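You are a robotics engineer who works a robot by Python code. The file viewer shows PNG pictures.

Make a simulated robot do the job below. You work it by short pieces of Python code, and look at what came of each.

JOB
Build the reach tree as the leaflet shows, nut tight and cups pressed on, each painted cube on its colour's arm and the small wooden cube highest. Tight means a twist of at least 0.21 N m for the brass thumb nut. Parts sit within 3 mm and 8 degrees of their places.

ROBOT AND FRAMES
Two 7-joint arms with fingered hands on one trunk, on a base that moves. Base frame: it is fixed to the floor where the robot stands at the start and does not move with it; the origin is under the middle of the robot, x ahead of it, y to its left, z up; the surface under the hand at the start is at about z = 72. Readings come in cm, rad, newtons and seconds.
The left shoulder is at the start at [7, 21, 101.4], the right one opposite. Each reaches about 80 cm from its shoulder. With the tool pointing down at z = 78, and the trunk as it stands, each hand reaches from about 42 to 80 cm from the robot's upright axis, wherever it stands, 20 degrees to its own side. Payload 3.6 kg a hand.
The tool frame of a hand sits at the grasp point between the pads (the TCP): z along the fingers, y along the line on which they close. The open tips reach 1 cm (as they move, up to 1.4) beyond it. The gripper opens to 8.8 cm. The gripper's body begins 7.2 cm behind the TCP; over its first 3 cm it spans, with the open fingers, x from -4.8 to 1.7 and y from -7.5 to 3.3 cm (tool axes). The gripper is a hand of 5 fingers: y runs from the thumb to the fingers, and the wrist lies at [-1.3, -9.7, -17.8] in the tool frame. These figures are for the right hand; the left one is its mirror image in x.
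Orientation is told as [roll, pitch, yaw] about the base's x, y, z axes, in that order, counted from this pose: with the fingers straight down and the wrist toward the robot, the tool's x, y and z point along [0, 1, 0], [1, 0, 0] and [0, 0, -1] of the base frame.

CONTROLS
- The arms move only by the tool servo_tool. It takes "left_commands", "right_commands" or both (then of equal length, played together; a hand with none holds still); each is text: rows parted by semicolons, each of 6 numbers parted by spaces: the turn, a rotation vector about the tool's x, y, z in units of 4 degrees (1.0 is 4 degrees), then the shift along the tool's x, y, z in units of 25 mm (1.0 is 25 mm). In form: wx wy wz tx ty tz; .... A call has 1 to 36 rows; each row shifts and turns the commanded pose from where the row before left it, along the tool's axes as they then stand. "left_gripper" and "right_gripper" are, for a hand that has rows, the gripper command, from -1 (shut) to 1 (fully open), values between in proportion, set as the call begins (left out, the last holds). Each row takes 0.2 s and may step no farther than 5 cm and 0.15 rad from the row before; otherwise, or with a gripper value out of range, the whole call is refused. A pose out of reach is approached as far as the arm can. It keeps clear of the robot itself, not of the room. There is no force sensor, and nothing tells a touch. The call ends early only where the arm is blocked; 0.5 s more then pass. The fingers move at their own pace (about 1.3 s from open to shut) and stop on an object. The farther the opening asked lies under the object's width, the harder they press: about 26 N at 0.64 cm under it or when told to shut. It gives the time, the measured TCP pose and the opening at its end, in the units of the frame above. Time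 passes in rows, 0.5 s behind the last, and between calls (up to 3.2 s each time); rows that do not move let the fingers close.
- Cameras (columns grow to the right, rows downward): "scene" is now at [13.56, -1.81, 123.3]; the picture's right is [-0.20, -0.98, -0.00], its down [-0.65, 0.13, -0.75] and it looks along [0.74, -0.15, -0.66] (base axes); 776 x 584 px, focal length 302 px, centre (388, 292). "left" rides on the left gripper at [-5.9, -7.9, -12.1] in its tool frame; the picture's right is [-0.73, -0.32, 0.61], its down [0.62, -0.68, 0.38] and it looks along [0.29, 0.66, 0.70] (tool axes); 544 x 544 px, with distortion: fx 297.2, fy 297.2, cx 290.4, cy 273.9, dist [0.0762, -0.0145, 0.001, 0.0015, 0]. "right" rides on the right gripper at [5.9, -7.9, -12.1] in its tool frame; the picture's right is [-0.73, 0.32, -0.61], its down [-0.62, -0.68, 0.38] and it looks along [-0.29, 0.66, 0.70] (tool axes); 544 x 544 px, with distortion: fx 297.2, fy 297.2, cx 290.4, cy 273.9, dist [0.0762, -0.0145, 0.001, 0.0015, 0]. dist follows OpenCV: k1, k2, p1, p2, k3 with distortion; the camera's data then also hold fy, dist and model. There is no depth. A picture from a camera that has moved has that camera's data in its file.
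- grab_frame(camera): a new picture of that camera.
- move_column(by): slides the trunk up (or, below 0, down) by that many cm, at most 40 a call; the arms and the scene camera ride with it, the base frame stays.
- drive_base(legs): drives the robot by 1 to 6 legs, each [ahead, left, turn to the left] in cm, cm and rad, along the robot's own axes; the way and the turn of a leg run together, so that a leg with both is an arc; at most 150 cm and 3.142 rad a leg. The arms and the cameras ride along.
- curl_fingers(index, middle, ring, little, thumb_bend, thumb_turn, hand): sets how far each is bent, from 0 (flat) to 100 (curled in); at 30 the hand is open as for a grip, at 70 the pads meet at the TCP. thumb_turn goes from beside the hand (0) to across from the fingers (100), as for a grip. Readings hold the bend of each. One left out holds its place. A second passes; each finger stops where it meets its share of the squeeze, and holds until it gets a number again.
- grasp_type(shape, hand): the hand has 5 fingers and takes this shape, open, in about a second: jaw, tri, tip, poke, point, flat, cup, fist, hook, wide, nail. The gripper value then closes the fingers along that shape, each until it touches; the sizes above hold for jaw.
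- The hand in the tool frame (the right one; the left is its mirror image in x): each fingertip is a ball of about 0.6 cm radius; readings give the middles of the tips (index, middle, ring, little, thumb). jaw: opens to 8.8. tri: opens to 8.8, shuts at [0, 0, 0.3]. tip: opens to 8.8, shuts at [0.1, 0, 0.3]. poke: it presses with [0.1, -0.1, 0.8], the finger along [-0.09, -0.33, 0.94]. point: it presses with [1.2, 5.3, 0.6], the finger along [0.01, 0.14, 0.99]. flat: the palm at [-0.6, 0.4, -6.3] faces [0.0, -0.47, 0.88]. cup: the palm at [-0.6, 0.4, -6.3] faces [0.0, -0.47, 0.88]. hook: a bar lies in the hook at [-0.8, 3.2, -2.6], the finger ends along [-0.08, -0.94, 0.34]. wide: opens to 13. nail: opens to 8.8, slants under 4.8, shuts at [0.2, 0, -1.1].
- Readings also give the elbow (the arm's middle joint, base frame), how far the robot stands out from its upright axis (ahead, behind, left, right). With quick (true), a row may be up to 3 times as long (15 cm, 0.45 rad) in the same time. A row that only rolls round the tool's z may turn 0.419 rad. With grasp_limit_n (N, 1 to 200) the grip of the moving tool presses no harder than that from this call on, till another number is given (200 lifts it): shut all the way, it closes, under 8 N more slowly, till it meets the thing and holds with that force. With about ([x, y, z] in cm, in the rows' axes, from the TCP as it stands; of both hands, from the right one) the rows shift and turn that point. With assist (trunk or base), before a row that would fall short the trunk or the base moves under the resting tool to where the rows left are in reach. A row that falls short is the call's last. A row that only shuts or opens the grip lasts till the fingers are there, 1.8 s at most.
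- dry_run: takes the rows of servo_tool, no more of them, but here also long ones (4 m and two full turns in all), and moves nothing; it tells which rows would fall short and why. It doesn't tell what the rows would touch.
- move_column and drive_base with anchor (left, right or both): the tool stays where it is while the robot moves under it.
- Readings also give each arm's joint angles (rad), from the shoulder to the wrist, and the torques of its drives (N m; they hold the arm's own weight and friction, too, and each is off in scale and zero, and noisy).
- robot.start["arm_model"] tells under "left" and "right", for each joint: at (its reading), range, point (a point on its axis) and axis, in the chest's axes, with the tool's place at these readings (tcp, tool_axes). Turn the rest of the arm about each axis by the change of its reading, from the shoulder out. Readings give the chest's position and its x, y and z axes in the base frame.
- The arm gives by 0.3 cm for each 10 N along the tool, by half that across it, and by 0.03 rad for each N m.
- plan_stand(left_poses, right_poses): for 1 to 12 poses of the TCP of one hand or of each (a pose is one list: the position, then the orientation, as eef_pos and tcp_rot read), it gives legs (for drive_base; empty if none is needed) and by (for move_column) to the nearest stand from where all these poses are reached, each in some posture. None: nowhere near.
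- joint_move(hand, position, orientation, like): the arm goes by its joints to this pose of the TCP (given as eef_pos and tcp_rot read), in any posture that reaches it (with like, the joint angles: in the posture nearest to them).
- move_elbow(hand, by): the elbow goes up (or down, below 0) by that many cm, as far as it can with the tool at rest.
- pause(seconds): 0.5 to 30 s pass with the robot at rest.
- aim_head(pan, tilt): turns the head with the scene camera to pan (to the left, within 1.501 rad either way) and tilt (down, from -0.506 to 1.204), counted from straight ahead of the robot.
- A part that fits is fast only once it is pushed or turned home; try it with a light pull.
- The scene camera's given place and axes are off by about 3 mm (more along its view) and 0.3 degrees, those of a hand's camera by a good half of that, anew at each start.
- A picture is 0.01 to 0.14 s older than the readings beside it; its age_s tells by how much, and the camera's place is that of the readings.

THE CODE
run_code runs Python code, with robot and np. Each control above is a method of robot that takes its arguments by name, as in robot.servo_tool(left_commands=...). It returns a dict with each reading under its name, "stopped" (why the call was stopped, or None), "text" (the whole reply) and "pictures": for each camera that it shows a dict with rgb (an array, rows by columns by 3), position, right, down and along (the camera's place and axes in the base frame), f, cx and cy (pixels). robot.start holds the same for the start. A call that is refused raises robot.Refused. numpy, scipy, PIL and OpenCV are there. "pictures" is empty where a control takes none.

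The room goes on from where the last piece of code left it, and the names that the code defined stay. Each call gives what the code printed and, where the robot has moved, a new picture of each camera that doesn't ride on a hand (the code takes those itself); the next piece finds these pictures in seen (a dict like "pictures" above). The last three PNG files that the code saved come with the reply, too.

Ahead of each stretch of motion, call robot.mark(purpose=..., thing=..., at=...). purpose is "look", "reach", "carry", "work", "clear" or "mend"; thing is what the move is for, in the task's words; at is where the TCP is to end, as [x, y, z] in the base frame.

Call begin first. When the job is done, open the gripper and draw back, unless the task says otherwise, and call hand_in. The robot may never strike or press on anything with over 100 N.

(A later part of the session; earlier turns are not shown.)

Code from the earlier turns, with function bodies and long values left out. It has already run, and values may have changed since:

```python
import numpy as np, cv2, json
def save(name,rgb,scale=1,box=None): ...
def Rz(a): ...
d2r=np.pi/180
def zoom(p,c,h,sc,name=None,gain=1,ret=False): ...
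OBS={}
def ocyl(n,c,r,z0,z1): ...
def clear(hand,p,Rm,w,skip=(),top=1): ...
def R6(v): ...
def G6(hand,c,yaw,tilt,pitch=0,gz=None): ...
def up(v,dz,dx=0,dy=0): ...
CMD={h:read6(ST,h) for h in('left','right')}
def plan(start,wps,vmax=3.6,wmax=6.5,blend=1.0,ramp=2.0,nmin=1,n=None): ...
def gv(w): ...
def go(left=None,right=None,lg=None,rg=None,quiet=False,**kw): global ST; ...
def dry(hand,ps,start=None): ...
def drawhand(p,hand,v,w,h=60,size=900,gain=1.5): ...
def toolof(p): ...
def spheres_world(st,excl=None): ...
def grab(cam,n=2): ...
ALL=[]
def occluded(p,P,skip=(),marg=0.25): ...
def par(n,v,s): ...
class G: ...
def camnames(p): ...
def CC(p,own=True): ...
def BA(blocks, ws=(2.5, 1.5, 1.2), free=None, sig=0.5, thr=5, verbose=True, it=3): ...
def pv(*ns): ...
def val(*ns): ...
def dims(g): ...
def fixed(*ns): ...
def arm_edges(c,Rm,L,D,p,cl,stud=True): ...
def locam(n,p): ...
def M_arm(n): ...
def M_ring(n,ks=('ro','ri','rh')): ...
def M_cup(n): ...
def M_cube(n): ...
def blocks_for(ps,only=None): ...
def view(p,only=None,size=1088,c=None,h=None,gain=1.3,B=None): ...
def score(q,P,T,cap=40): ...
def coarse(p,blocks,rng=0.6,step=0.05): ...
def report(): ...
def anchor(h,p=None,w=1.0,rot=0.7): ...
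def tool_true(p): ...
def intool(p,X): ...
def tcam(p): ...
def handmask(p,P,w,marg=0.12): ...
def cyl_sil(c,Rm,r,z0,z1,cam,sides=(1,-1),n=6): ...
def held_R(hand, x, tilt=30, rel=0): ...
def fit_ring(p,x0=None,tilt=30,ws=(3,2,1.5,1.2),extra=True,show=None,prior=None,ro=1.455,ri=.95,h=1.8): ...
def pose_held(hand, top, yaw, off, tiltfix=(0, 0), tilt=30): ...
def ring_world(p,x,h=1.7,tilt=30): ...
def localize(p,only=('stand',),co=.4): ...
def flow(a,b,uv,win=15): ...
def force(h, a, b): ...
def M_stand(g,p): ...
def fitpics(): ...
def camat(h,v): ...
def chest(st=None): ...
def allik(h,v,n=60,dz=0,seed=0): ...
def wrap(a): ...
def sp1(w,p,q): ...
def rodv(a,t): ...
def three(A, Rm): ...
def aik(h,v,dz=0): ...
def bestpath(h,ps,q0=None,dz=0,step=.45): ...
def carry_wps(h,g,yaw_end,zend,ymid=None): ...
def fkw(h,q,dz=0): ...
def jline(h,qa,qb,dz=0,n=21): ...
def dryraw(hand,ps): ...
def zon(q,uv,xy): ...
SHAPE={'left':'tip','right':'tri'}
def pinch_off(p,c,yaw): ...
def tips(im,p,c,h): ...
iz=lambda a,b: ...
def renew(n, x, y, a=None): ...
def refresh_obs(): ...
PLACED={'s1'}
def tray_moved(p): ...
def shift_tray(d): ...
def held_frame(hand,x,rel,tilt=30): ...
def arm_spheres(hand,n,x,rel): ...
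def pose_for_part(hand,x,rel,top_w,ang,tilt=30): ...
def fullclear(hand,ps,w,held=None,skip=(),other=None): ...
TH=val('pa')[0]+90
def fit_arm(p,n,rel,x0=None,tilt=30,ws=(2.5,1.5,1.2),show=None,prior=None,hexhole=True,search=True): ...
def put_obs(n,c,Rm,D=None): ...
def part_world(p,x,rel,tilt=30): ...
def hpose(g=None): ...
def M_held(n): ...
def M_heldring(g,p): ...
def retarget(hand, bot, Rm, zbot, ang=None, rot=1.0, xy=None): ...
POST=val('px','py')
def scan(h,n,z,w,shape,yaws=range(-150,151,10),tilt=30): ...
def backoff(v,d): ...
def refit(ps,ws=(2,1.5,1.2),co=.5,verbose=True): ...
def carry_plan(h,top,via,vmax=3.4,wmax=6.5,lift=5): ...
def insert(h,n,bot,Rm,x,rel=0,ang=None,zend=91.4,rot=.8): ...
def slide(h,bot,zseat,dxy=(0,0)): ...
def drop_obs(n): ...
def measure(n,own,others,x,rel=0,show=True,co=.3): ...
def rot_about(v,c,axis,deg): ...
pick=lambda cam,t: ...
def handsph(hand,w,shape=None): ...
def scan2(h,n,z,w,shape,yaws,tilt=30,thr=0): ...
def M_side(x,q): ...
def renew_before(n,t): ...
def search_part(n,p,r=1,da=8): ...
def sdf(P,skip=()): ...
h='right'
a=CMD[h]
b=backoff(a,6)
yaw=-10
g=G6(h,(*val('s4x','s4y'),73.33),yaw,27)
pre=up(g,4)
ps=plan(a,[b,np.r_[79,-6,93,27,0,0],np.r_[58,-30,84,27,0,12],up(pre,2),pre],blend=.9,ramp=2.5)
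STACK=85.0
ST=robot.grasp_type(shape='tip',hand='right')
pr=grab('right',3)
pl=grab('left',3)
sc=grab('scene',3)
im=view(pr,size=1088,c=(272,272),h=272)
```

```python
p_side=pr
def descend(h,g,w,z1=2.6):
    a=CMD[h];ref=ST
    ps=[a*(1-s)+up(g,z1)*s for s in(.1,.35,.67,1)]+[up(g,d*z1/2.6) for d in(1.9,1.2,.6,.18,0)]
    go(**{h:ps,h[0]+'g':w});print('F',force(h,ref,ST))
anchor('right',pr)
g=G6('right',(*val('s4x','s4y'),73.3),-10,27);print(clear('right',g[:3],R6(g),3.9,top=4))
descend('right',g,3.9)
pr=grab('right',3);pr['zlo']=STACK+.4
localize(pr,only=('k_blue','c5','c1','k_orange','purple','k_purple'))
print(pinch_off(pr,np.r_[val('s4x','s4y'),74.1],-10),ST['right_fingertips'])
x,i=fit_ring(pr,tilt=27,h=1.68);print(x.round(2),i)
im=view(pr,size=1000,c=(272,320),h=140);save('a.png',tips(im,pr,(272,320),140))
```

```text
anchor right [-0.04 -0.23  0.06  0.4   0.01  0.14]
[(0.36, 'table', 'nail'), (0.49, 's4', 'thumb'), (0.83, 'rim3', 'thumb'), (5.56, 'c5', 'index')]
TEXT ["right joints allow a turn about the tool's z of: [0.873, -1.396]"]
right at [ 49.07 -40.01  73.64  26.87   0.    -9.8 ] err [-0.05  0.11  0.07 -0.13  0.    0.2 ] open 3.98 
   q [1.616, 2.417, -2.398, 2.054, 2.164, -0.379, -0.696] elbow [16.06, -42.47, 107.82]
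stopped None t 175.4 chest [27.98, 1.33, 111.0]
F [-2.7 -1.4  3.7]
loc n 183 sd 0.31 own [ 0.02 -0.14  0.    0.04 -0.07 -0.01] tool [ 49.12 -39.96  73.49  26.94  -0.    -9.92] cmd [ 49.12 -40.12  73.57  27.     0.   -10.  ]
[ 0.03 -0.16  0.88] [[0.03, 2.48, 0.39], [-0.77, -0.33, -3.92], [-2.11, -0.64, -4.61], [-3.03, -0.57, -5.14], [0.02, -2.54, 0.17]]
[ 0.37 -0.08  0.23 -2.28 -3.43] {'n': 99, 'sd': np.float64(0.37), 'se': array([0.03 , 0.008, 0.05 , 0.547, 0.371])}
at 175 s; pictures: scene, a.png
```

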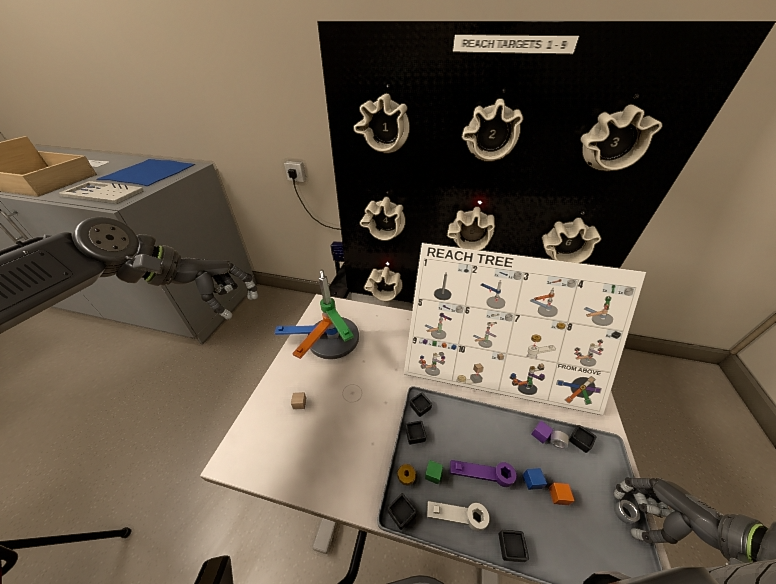

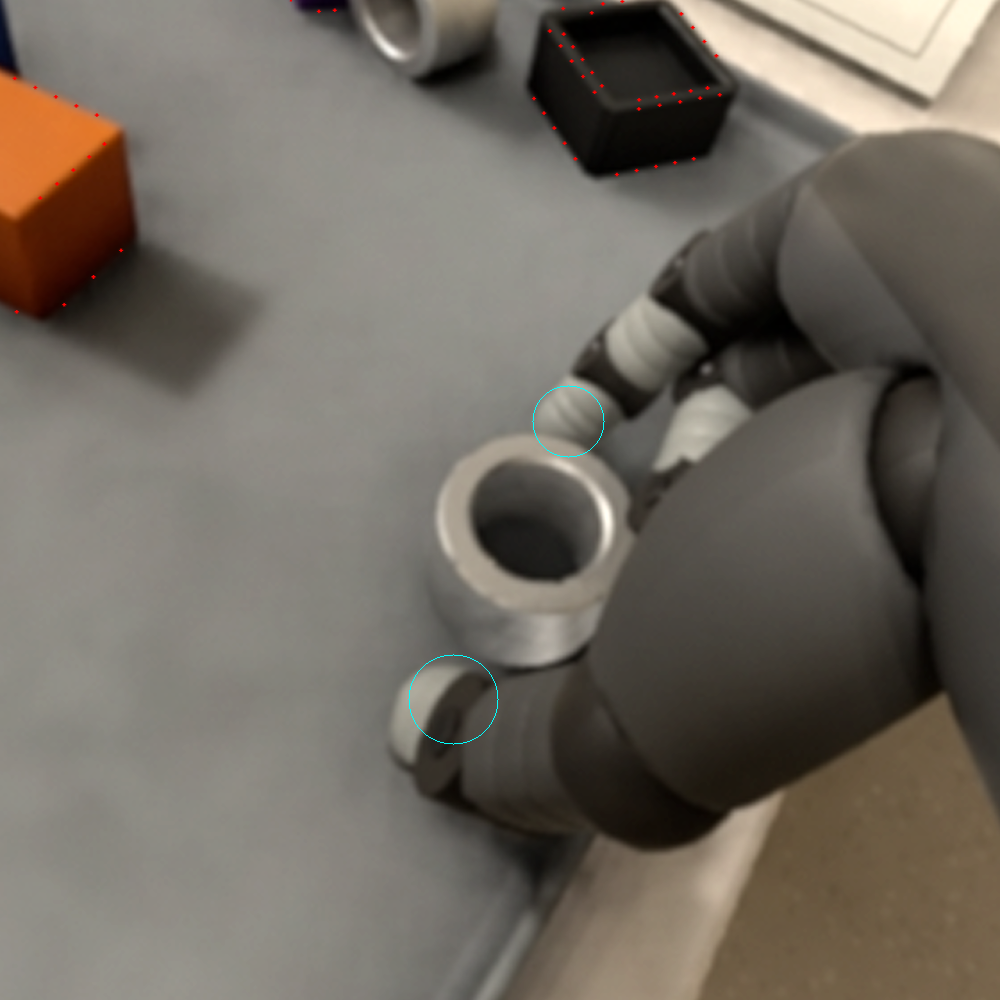

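```python
d=Rz(-10*d2r)@[0.03,-.14,0.03]
go(right=[up(CMD['right'],d[2],d[0],d[1])],quiet=True)
go(right=[CMD['right']],rg=0,grasp_limit_n=12,quiet=True)
print(ST['right_opening'],ST['right_fingertips'])
p0=grab('right',3);x,i=fit_ring(p0,tilt=27,h=1.68,x0=[-.1,-.05,.75,0,0],show='b.png');print(x.round(2),i)
p3=pick('right',127.2) if [p for p in ALL if p.get('st') and abs(p['st']['clock']-127.2)<.1] else p0
save('a.png',np.hstack([tips(zoom(p,(272,320),70,5,gain=1.3)[0],p,(272,320),70) for p in(pick('right',133.0),p0)]))
```

```text
TEXT ["right joints allow a turn about the tool's z of: [0.873, -1.396]"]
TEXT ["right joints allow a turn about the tool's z of: [0.873, -1.396]"]
2.75 [[0.11, 1.86, 0.31], [-0.74, -0.32, -4.55], [-2.11, -0.67, -5.08], [-2.93, -0.61, -5.62], [-0.02, -1.82, 0.22]]
[ 0.02 -0.1   0.53  0.15 -2.47] {'n': 82, 'sd': np.float64(0.29), 'se': array([0.024, 0.005, 0.039, 0.56 , 0.297])}
at 178 s; pictures: scene, b.png, a.png
```

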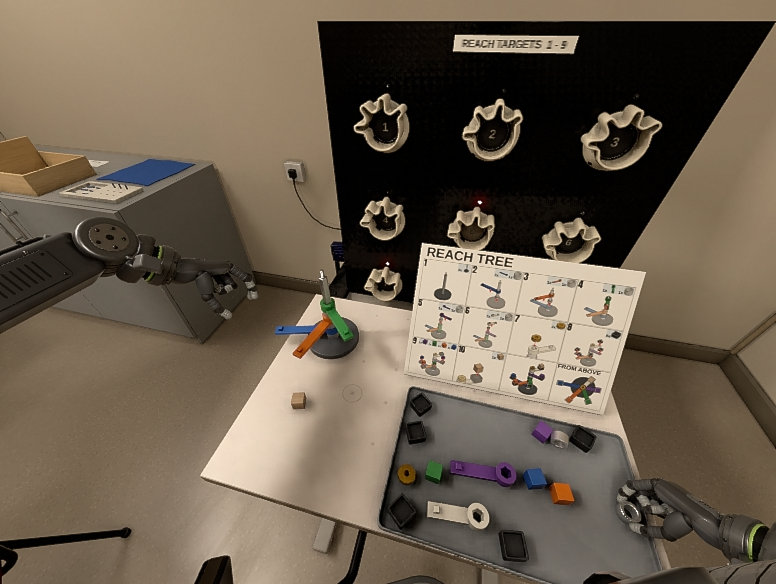

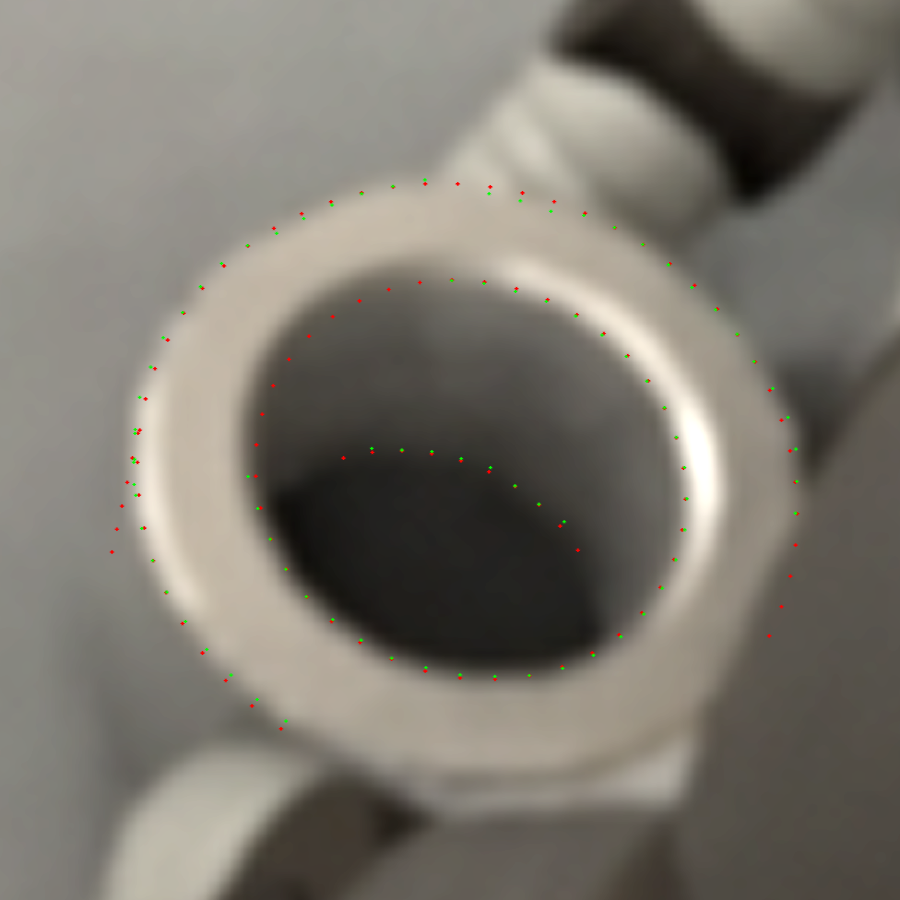

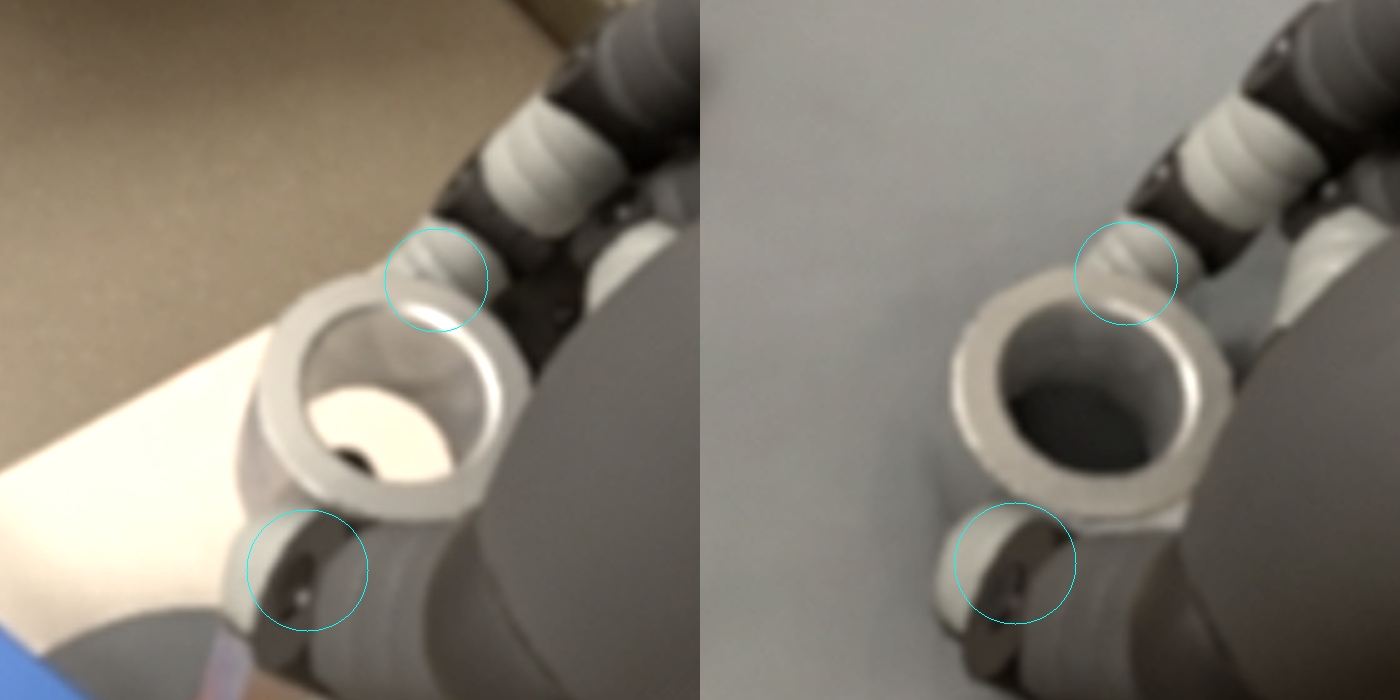

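```python
OBS.pop('s4');PLACED.add('s4');h='right'
top=pose_held(h,np.r_[POST,95.05+1.74],15,[-.1,-.12,.72],tilt=27)
ps=carry_plan(h,top,[np.r_[59,-29,82,27,0,12],np.r_[79,-6,94,27,0,15]],vmax=3.3)
fc=fullclear(h,ps[1:],2.6,held=np.array([[0,0,.3,1.7]]));t=dry(h,ps+[up(top,-5),up(top,-10)]);print(len(ps),fc,t);assert 'every' in t and fc[0][0]>.3
robot.mark(purpose='carry',thing='spacer',at=list(up(top,-10)[:3]))
go(right=ps)
assert ST['right_opening']>2.3
pr=grab('right',3);pl=grab('left',3);sc=grab('scene',3)
x,i=fit_ring(pr,x0=[0,-.1,.65,3,0],h=1.68);print(x.round(2),i)
bot,Rm=measure('ring',pr,[pl,sc],x)
```

```text
25 [(0.47, 'stub', 'held', 23), (1.93, 'rim3', 'held', 0), (1.95, 'table', 'held', 0), (2.22, 'post', 'held', 23), (4.09, 'k_orange', 'held', 3)] every row is in reach
TEXT ["right joints allow a turn about the tool's z of: [1.222, -1.222]"]
right at [93.15  7.48 95.9  26.76 -0.17 15.07] err [-0.1   0.17 -0.44 -0.24 -0.17  0.07] open 2.62 
   q [1.414, 0.363, -1.307, 1.258, 1.255, -0.944, 0.85] elbow [66.14, -25.29, 107.64]
stopped None t 184.1 chest [28.28, 1.6, 111.6]
[-0.02 -0.23  0.54  4.78 -1.85] {'n': 88, 'sd': np.float64(0.23), 'se': array([0.016, 0.004, 0.027, 0.278, 0.176])}
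one cam [-0.01  0.17] 96.12 | joint top [-0.11  0.13] bot [-0.052  0.188] zbot 94.58 tilt [ 1.8 -1.9] dir 1.6 vs flats -21.3 se [0.02 0.01 0.02 0.42 0.33 2.73] in hand [-0.13 -0.24  0.72  4.55 -2.08  0.  ]
at 184 s; pictures: scene, a.png
```

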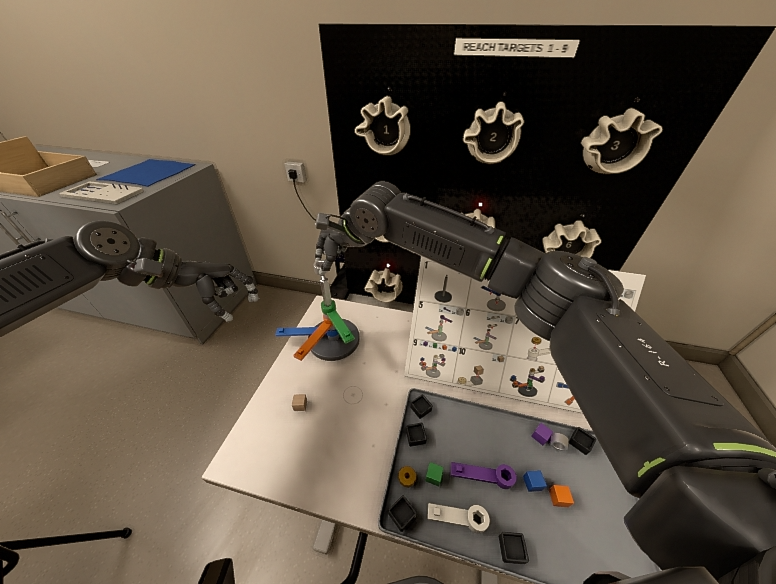

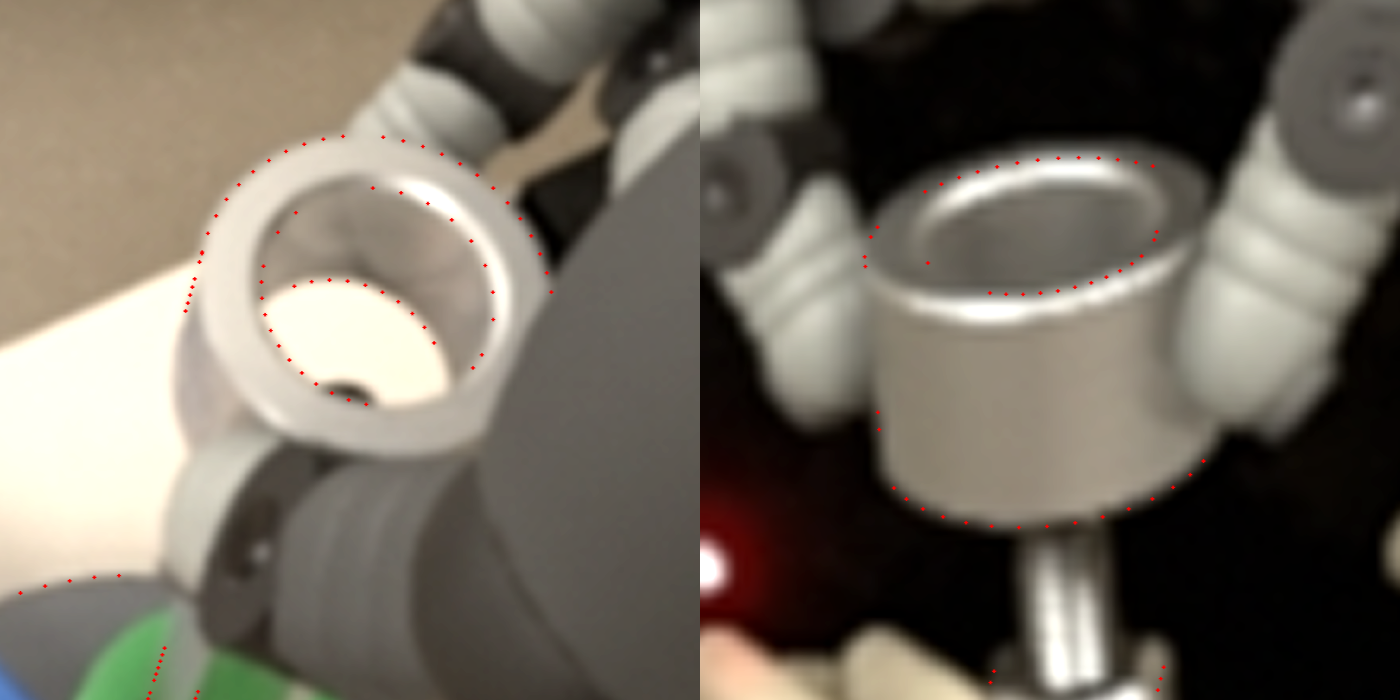

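```python
x=measure.x.copy()
bot,Rm,F,pr,pl=insert('right','ring',bot,Rm,x[:5])
if abs(bot[2]-91.4)<.35 and np.linalg.norm(F)<4:
    x=measure.x.copy();ref=ST
    slide('right',bot,85.0+.1,tuple(.5*(val('px','py')-(bot[:2]+Rm[:2,2]*.9))))
    pr=grab('right',3);pl=grab('left',3)
    bot,Rm=measure('ring',pr,[pl],x[:5])
```

```text
TEXT ["right joints allow a turn about the tool's z of: [1.222, -1.047]"]
right at [93.32  7.33 92.85 25.78  1.49 15.01] err [-0.03  0.16 -0.31 -0.23 -0.31  0.03] open 2.62 
   q [1.375, 0.344, -1.319, 1.211, 1.25, -0.932, 0.817] elbow [66.06, -24.88, 106.34]
stopped None t 186.2 chest [28.28, 1.6, 111.6]
force [-1.4 -0.7  0.9]
one cam [ 0.08 -0.08] 93.31 | joint top [ 0.06 -0.07] bot [ 0.056 -0.056] zbot 91.55 tilt [0.5 0.1] dir 0.6 vs flats -22.3 se [0.02 0.02 0.03 0.67 0.57 2.63] in hand [-0.13 -0.23  0.72  4.54 -1.58  0.  ]
TEXT ["right joints allow a turn about the tool's z of: [1.222, -1.047]"]
right at [93.28  7.52 86.51 25.84  1.49 15.01] err [-0.04  0.32 -0.2  -0.17 -0.31  0.03] open 2.62 
   q [1.286, 0.326, -1.375, 1.161, 1.213, -0.812, 0.801] elbow [65.6, -24.3, 103.59]
stopped None t 188.1 chest [28.19, 1.46, 111.55]
one cam [0.01 0.11] 86.83 | joint top [-0.04  0.08] bot [-0.01   0.002] zbot 85.16 tilt [-2.6 -1.1] dir 1.7 vs flats -21.2 se [0.02 0.01 0.03 0.98 1.03 2.7 ] in hand [-0.19 -0.24  0.8   1.41 -1.98  0.  ]
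at 188 s; pictures: scene, a.png
```

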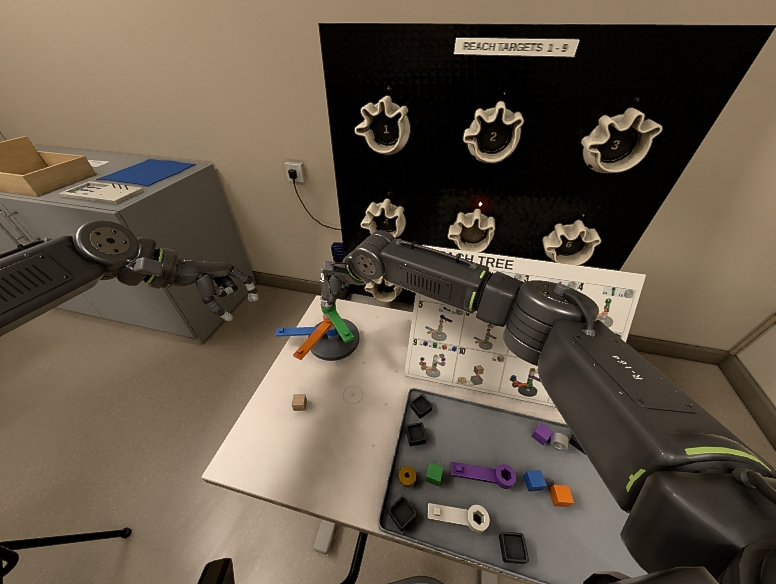

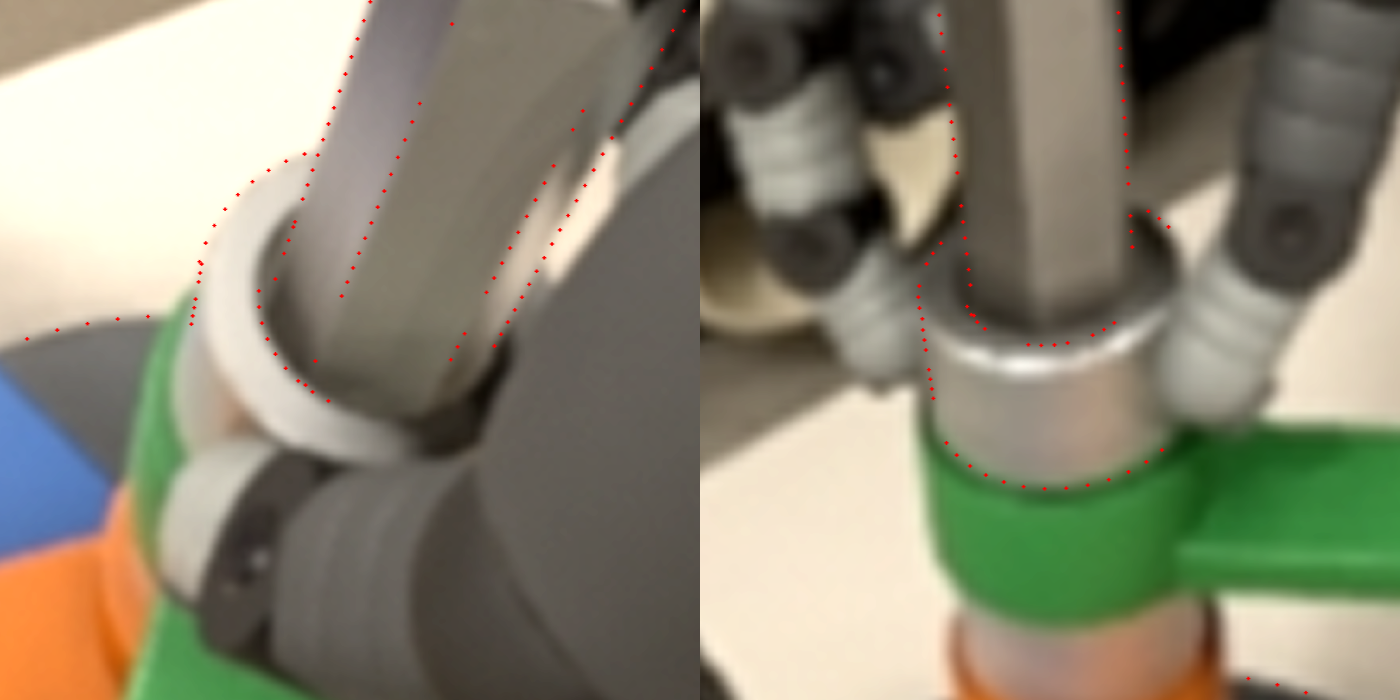

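```python
ocyl('t_s4',POST,1.45,85.0,86.8)
print(val('purplex','purpley','purplea'),val('whitex','whitey','whitea'))
for h in('right','left'):
    for tilt in(15,25):scan2(h,'purple',73.5,4.2,'tri',range(-210,211,10),tilt,thr=.15)
for tilt in(10,20):scan2('right','white',73.5,4.2,'tri',range(-210,211,10),tilt,thr=.15)
scan2('left','white',73.5,4.2,'tri',range(-210,211,10),15,thr=.15)
```

```text
[ 57.00582875 -22.54947936  73.53243966] [ 51.76279706 -15.58146799  73.57056851]
right purple tri 73.5 15  -210:0.78(purple_b/ind) -200:0.97(purple_b/ind) -190:1.03(purple_b/thu) -180:0.94(purple_b/thu) -170:0.77(purple_b/thu) 20:0.29(purple_b/ind) 130:0.21(purple_b/ind) 140:0.53(purple_b/ind) 150:0.78(purple_b/ind) 160:0.97(purple_b/ind) 170:1.03(purple_b/thu) 180:0.94(purple_b/thu) 190:0.77(purple_b/thu)
right purple tri 73.5 25  -210:0.78(purple_b/ind) -200:0.95(purple_b/ind) -190:1.03(purple_b/thu) -180:0.94(purple_b/thu) 0:0.67(k_blue/cur) 10:0.65(purple_b/ind) 20:0.30(purple_b/nai) 130:0.21(purple_b/ind) 140:0.53(purple_b/ind) 150:0.78(purple_b/ind) 160:0.95(purple_b/ind) 170:1.03(purple_b/thu) 180:0.94(purple_b/thu)
left purple tri 73.5 15  -60:0.32(purple_b/thu) -50:0.61(purple_b/thu) -40:0.83(purple_b/thu) -30:0.98(purple_b/thu) -20:1.04(purple_b/thu)
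left purple tri 73.5 25  -60:0.33(purple_b/thu) -50:0.61(purple_b/thu) -40:0.83(purple_b/thu) -30:0.98(purple_b/thu) -20:1.03(purple_b/ind) -10:0.91(purple_b/ind)
right white tri 73.5 10  -210:0.79(white_ba/ind) -200:0.98(white_ba/ind) -190:1.03(white_ba/thu) -180:0.94(white_ba/thu) -170:0.77(white_ba/thu) -160:0.46(c4/ind) 130:0.22(white_ba/ind) 140:0.54(white_ba/ind) 150:0.79(white_ba/ind) 160:0.98(white_ba/ind) 170:1.03(white_ba/thu) 180:0.94(white_ba/thu) 190:0.77(white_ba/thu) 200:0.46(c4/ind)
right white tri 73.5 20  -210:0.78(white_ba/ind) -200:0.96(white_ba/ind) -190:1.03(white_ba/thu) -180:0.94(white_ba/thu) -170:0.77(white_ba/thu) -160:0.53(white_ba/thu) -150:0.18(c4/ind) 130:0.21(white_ba/ind) 140:0.53(white_ba/ind) 150:0.78(white_ba/ind) 160:0.96(white_ba/ind) 170:1.03(white_ba/thu) 180:0.94(white_ba/thu) 190:0.77(white_ba/thu) 200:0.53(white_ba/thu) 210:0.18(c4/ind)
left white tri 73.5 15  -60:0.32(white_ba/thu) -50:0.61(white_ba/thu) -40:0.83(white_ba/thu) -30:0.98(white_ba/thu)
at 188 s; pictures: none, as the robot has not moved
```

```python
h='right';anchor(h,pr);a=CMD[h];b=backoff(a,5)
for tl in(26,):
  for yaw in(140,148):
    g=G6(h,(*val('purplex','purpley'),73.48),yaw,tl);pre=up(g,4.5)
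    ps=plan(a,[b,np.r_[78,-6,94,tl,0,50],np.r_[60,-20,85,tl,0,yaw-20],pre],blend=.9,ramp=2.5,vmax=4,wmax=7.5)
    rel=val('purplea')[0]-yaw;x0=np.array([-.1,-.15,.75,30-tl+6,0,0])
    top=pose_for_part(h,x0,rel,np.r_[POST,95.1+1.94],TH+180-360);
    back=plan(g,[up(g,5),np.r_[62,-15,88,tl,0,80],np.r_[78,-2,97,tl,0,10],up(top,2,-2,-1),top,up(top,-8.3)],vmax=4,wmax=7.5,blend=.8,ramp=.1)
    print(tl,yaw,top.round(1),len(ps),len(back),fullclear(h,ps,4.4,skip=('t_s4',))[:3]);print(dry(h,ps+[g]))
    o,c=bestpath(h,ps+[g]+back,np.array(ST['right_joint angles']));print(c,None if o is None else (o[len(ps)].round(2),o[-1].round(2),o[:,-1].min().round(2),np.abs(np.diff(o[:,:7],axis=0)).max().round(2)))
    allp=ps+[g]+back;sub=[allp[int(round(k))] for k in np.linspace(0,len(allp)-1,36)];sub[np.argmin([np.linalg.norm(v-g) for v in sub])]=g;print(dryraw(h,sub))
    print(fullclear(h,back[2:],2.6,held=arm_spheres(h,'purple',x0,rel),skip=('purple_hub','purple_bar','purple_stud','post','stub')))
```

```text
anchor right [-0.05  0.29 -0.3  -0.21 -0.27  0.05]
26 140 [ 93.2   7.2  96.6  20.    0.  -30.6] 21 27 [(0.46, 'post', 'curled', 0), (1.21, 'stub', 'palm', 0), (1.3, 'green_hub', 'nail', 0)]
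every row is in reach
13.92 (array([  1.58,   0.87,  -2.37,   1.85,   2.12,  -1.2 ,  -1.6 ,  59.19, -39.54, 109.7 ,   0.2 ]), array([  1.72,   0.11,  -2.05,   1.26,   1.08,  -1.06,   2.14,  66.94, -17.59, 114.78,   0.35]), np.float64(0.13), np.float64(0.29))
every row is in reach
[(-0.06, 't_s4', 'held', 24), (1.63, 'green_hub', 'held', 24), (2.9, 'green_bar', 'held', 24), (3.74, 't_s3', 'held', 24), (4.11, 'k_green', 'held', 0)]
26 148 [ 93.2   7.2  96.6  20.    0.  -22.6] 22 27 [(0.46, 'post', 'curled', 0), (1.21, 'stub', 'palm', 0), (1.3, 'green_hub', 'nail', 0)]
every row is in reach
14.21 (array([  1.62,   0.79,  -2.43,   1.86,   2.11,  -1.2 ,  -1.66,  60.74, -37.73, 110.54,   0.13]), array([  1.65,   0.18,  -1.94,   1.29,   0.99,  -1.03,   1.98,  67.09, -19.81, 113.09,   0.39]), np.float64(0.12), np.float64(0.29))
every row is in reach
[(-0.06, 't_s4', 'held', 24), (1.63, 'green_hub', 'held', 24), (2.9, 'green_bar', 'held', 24), (3.74, 't_s3', 'held', 24), (3.88, 'k_green', 'held', 0)]
at 188 s; pictures: scene
```

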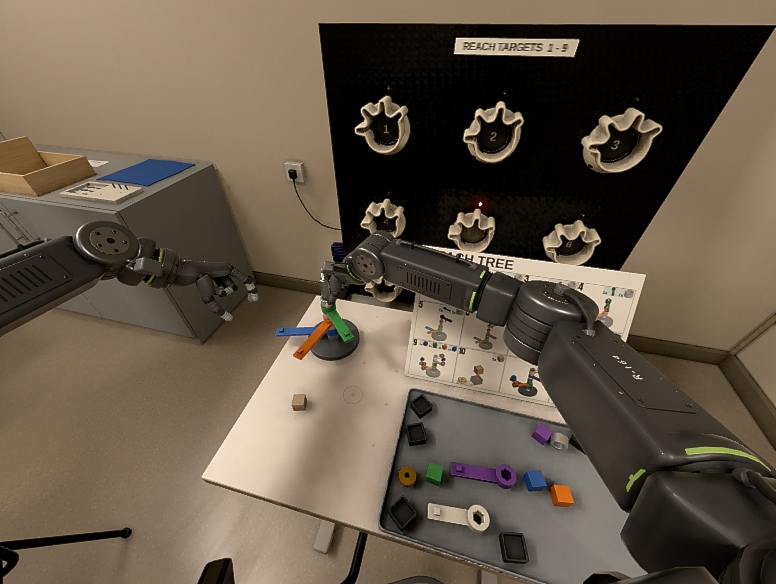

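```python
yaw=140;tl=26;g=G6(h,(*val('purplex','purpley'),73.48),yaw,tl);pre=up(g,4.5)
ps=plan(a,[b,np.r_[78,-6,94,tl,0,50],np.r_[60,-20,85,tl,0,yaw-20],pre],blend=.9,ramp=2.5,vmax=4,wmax=7.5)
print('leaflet',min(min((sdf(v[:3]+handsph(h,4.4)[0][:,:3]@R6(v).T)['leaflet']-handsph(h,4.4)[0][:,3])) for v in ps+[g]))
robot.mark(purpose='clear',thing='spacer',at=list(b[:3]))
go(right=[CMD['right']],rg=4.4,quiet=True)
STACK=86.8
robot.mark(purpose='reach',thing='purple arm',at=list(g[:3]))
go(right=ps)
ST=robot.grasp_type(shape='tri',hand='right');SHAPE['right']='tri'
pr=grab('right',3);pl=grab('left',3);sc=grab('scene',3)
refit([pr,sc,pl]);print(val('purplex','purpley','purplea'))
im=view(pr,size=1088,c=(272,272),h=272);save('a.png',tips(im,pr,(272,272),272))
save('b.png',pl['rgb'],1.5)
```

```text
leaflet 8.060521055272385
TEXT ["right joints allow a turn about the tool's z of: [1.222, -1.047]"]
TEXT ["right joints allow a turn about the tool's z of: [1.571, -0.524]"]
right at [ 57.15 -22.49  78.32  26.24  -0.34 140.09] err [ 0.06 -0.04  0.07  0.24 -0.34  0.09] open 4.28 
   q [1.574, 0.997, -2.183, 1.955, 2.066, -1.365, -1.487] elbow [56.38, -42.26, 110.02]
stopped None t 195.3 chest [28.12, 1.51, 111.59]
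BA n 930 sd 0.254
right own [ 0.05 -0.1   0.07 -0.07 -0.04 -0.03] tool [ 56.89 -22.39  78.43  26.2   -0.35 139.93] cmd [ 57.09 -22.45  78.25  26.     0.   140.  ]
left own [ 0.   -0.    0.02  0.02  0.02  0.18] tool [ 84.97  21.92  94.09 -29.87   0.12 -34.68] cmd [ 85.  22.  94. -30.   0. -35.]
[ 56.98852725 -22.57355798  73.37095345]
at 196 s; pictures: scene, a.png, b.png
```

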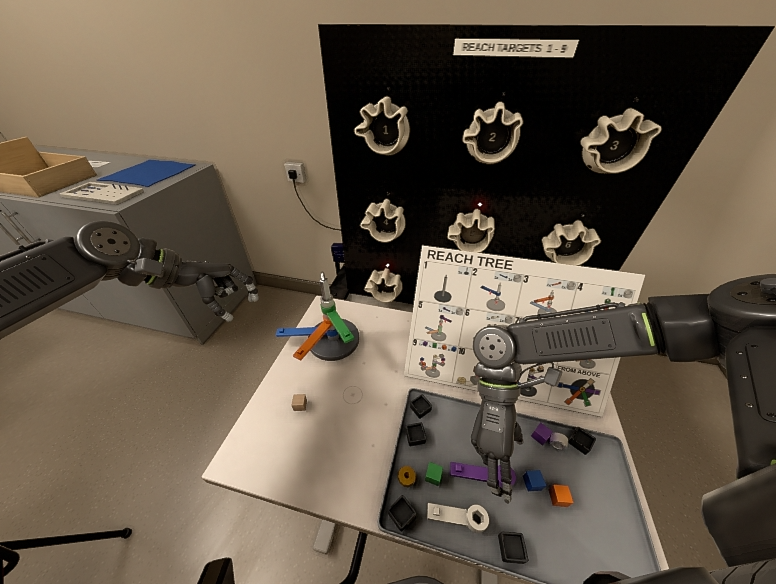

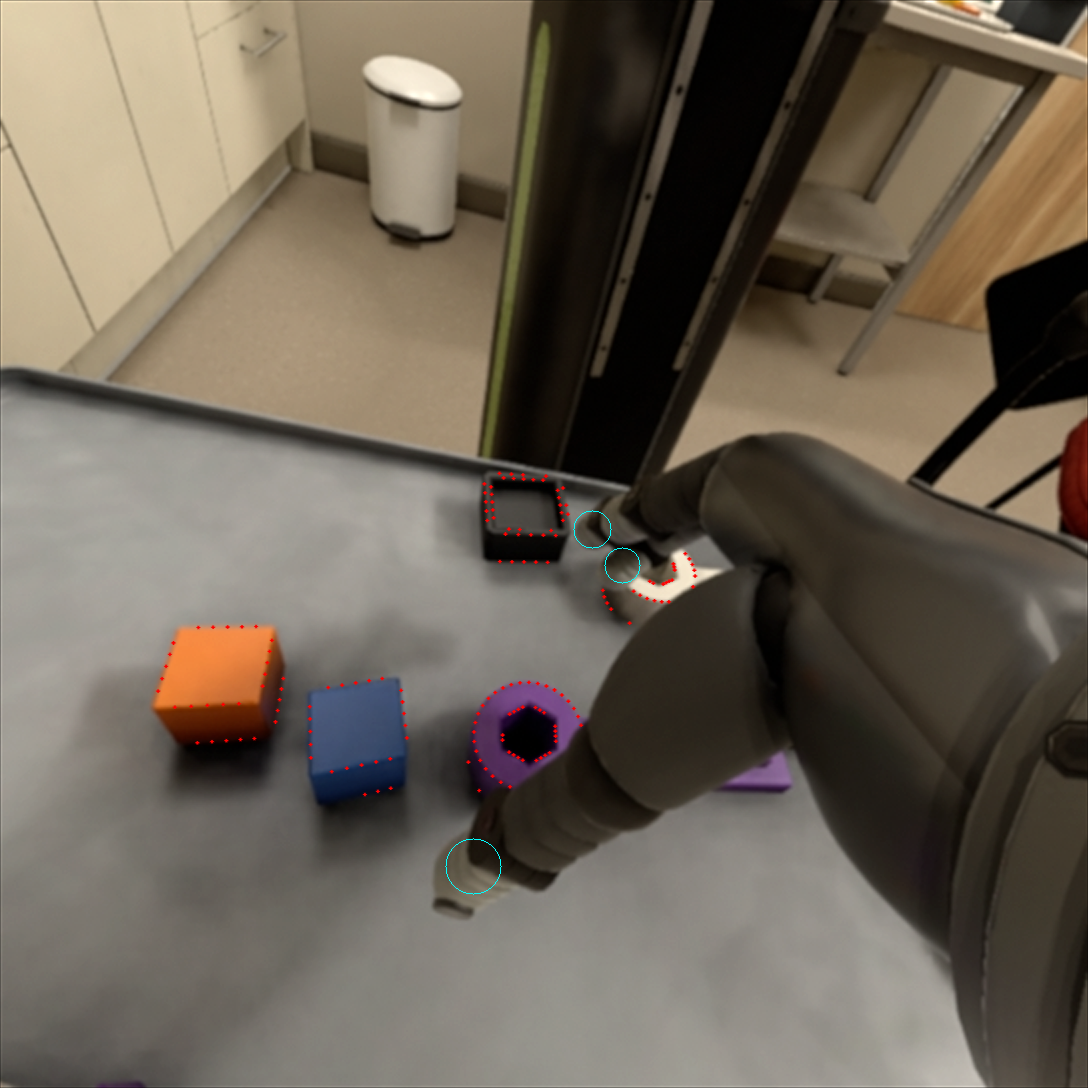

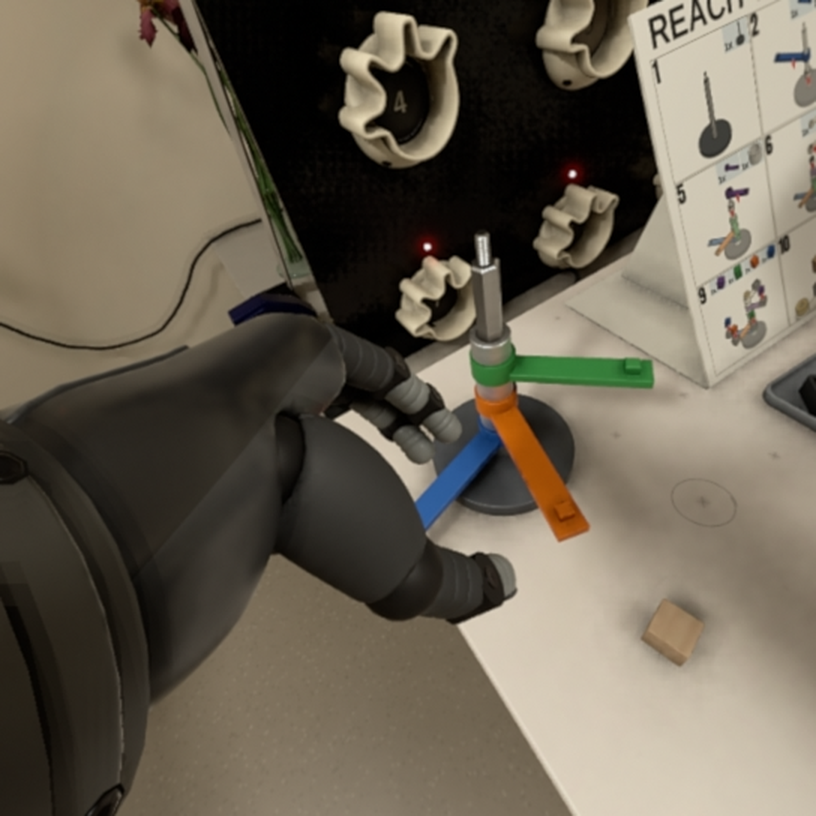

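```python
anchor('right',pr)
g=G6('right',(*val('purplex','purpley'),73.46),140,24);print(clear('right',g[:3],R6(g),4.3,top=5))
descend('right',g,4.3)
pr=grab('right',3);pr['zlo']=STACK+.4
localize(pr,only=('k_blue','c4','k_orange','white'))
print(pinch_off(pr,np.r_[val('purplex','purpley'),74.3],140),ST['right_fingertips'])
im=view(pr,size=1000,c=(272,340),h=140);save('a.png',tips(im,pr,(272,340),140))
rel=val('purplea')[0]-140
x,i=fit_arm(pr,'purple',rel,x0=[0,0,.8,6,0,0]);print(x.round(2),i)
```

```text
anchor right [-0.13  0.04  0.14  0.21 -0.35 -0.06]
[(0.22, 'table', 'nail'), (0.44, 'purple_hub', 'thumb'), (0.57, 'purple_bar', 'index'), (2.13, 'k_blue', 'thumb'), (2.39, 'white_hub', 'index')]
TEXT ["right joints allow a turn about the tool's z of: [2.269, -0.873]"]
right at [ 57.16 -22.58  73.82  24.35   0.11 139.74] err [ 0.09 -0.1   0.09  0.35  0.11 -0.26] open 4.28 
   q [1.456, 0.951, -2.194, 1.857, 2.014, -1.262, -1.566] elbow [57.16, -41.17, 108.08]
stopped None t 198.5 chest [28.0, 1.51, 112.14]
F [0.4 0.1 1.4]
loc n 93 sd 0.37 own [ 0.04 -0.12  0.08 -0.06 -0.02  0.  ] tool [ 56.97 -22.57  73.85  24.3   -0.03 139.86] cmd [ 57.07 -22.48  73.73  24.     0.   140.  ]
[-0.02 -0.13  0.73] [[0.69, 2.75, 0.39], [-0.66, 2.65, 0.3], [-2.07, -0.59, -4.63], [-3.07, -0.69, -5.15], [0.0, -2.91, 0.26]]
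[-0.07 -0.15  0.66  5.93 -1.76 -0.05] {'n': 39, 'sd': np.float64(0.17), 'se': array([0.018, 0.005, 0.029, 0.435, 0.333, 1.085])}
at 199 s; pictures: scene, a.png
```

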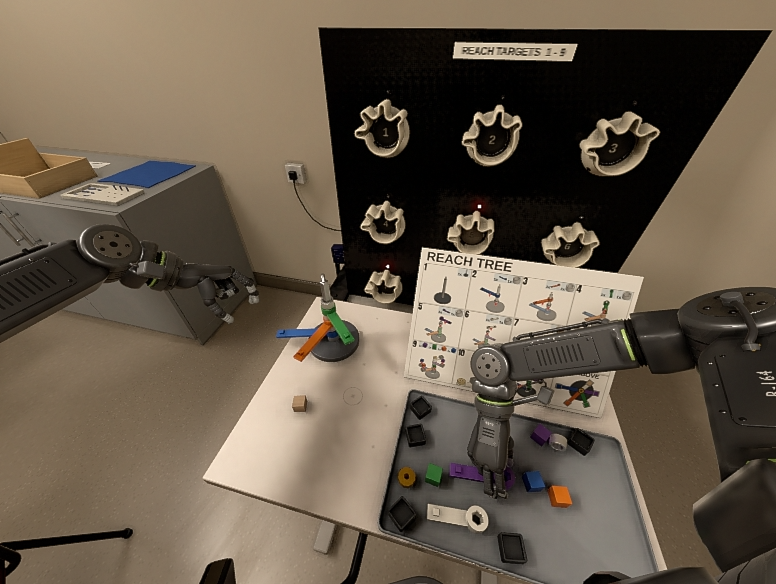

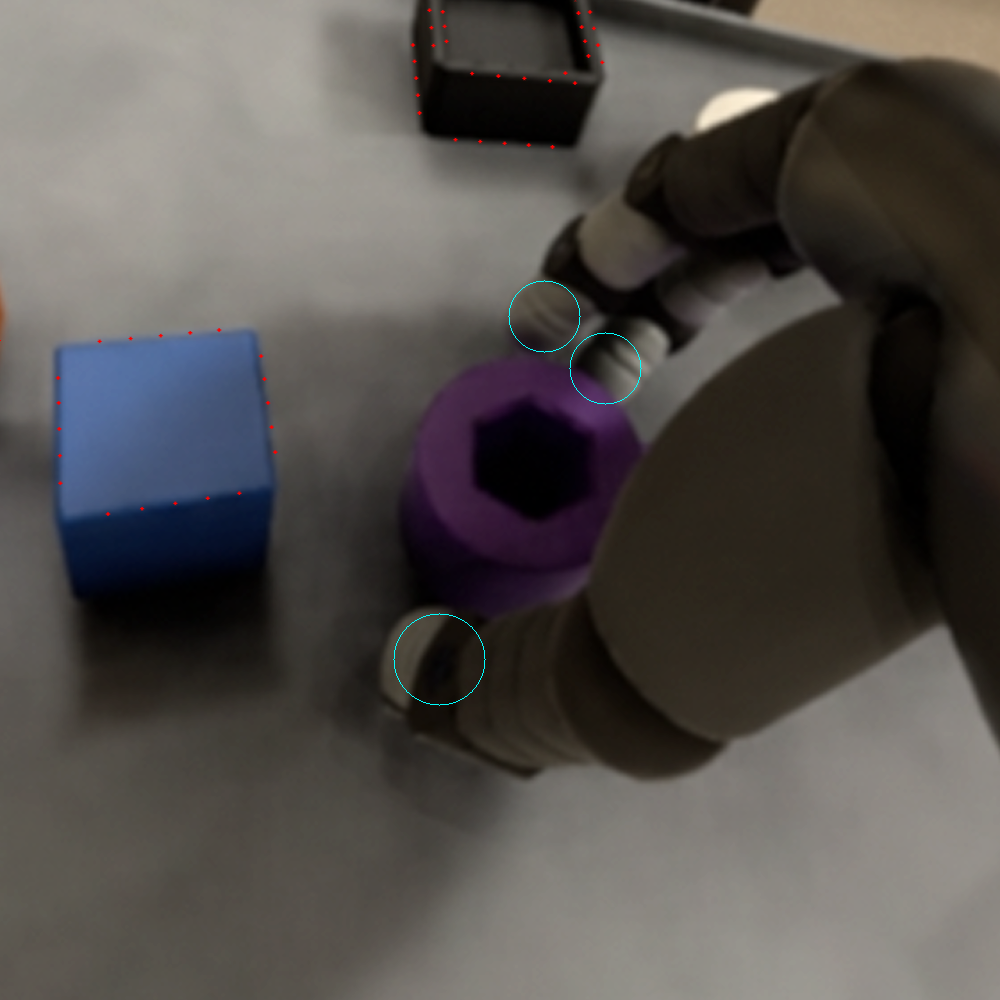

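```python
d=Rz(140*d2r)@[-0.02,-.12,-.12]
go(right=[up(CMD['right'],d[2],d[0],d[1])],quiet=True)
go(right=[CMD['right']],rg=0,grasp_limit_n=22);print(ST['right_fingertips'])
pr=grab('right',3)
x,i=fit_arm(pr,'purple',rel,x0=[-.1,-.1,.78,6,0,0],show='b.png');print(x.round(2),i)
save('a.png',zoom(pr,(272,320),70,7,gain=1.8)[0])
```

```text
TEXT ["right joints allow a turn about the tool's z of: [2.269, -0.873]"]
TEXT ["right joints allow a turn about the tool's z of: [2.269, -0.873]"]
right at [ 57.15 -22.56  73.8   24.35   0.   139.74] err [-0.01 -0.16  0.19  0.35  0.   -0.26] open 2.32 
   q [1.452, 0.948, -2.192, 1.854, 2.014, -1.262, -1.567] elbow [57.24, -41.49, 108.16]
stopped None t 200.8 chest [27.99, 1.51, 112.14]
[[0.77, 1.8, 0.33], [-0.83, 1.86, 0.34], [-2.13, -0.63, -5.1], [-3.04, -0.66, -5.63], [-0.11, -2.2, 0.16]]
[ -0.14  -0.25   0.81   4.91   2.27 -26.74] {'n': 31, 'sd': np.float64(0.27), 'se': array([0.053, 0.014, 0.093, 0.768, 0.587, 2.661])}
at 201 s; pictures: scene, b.png, a.png
```

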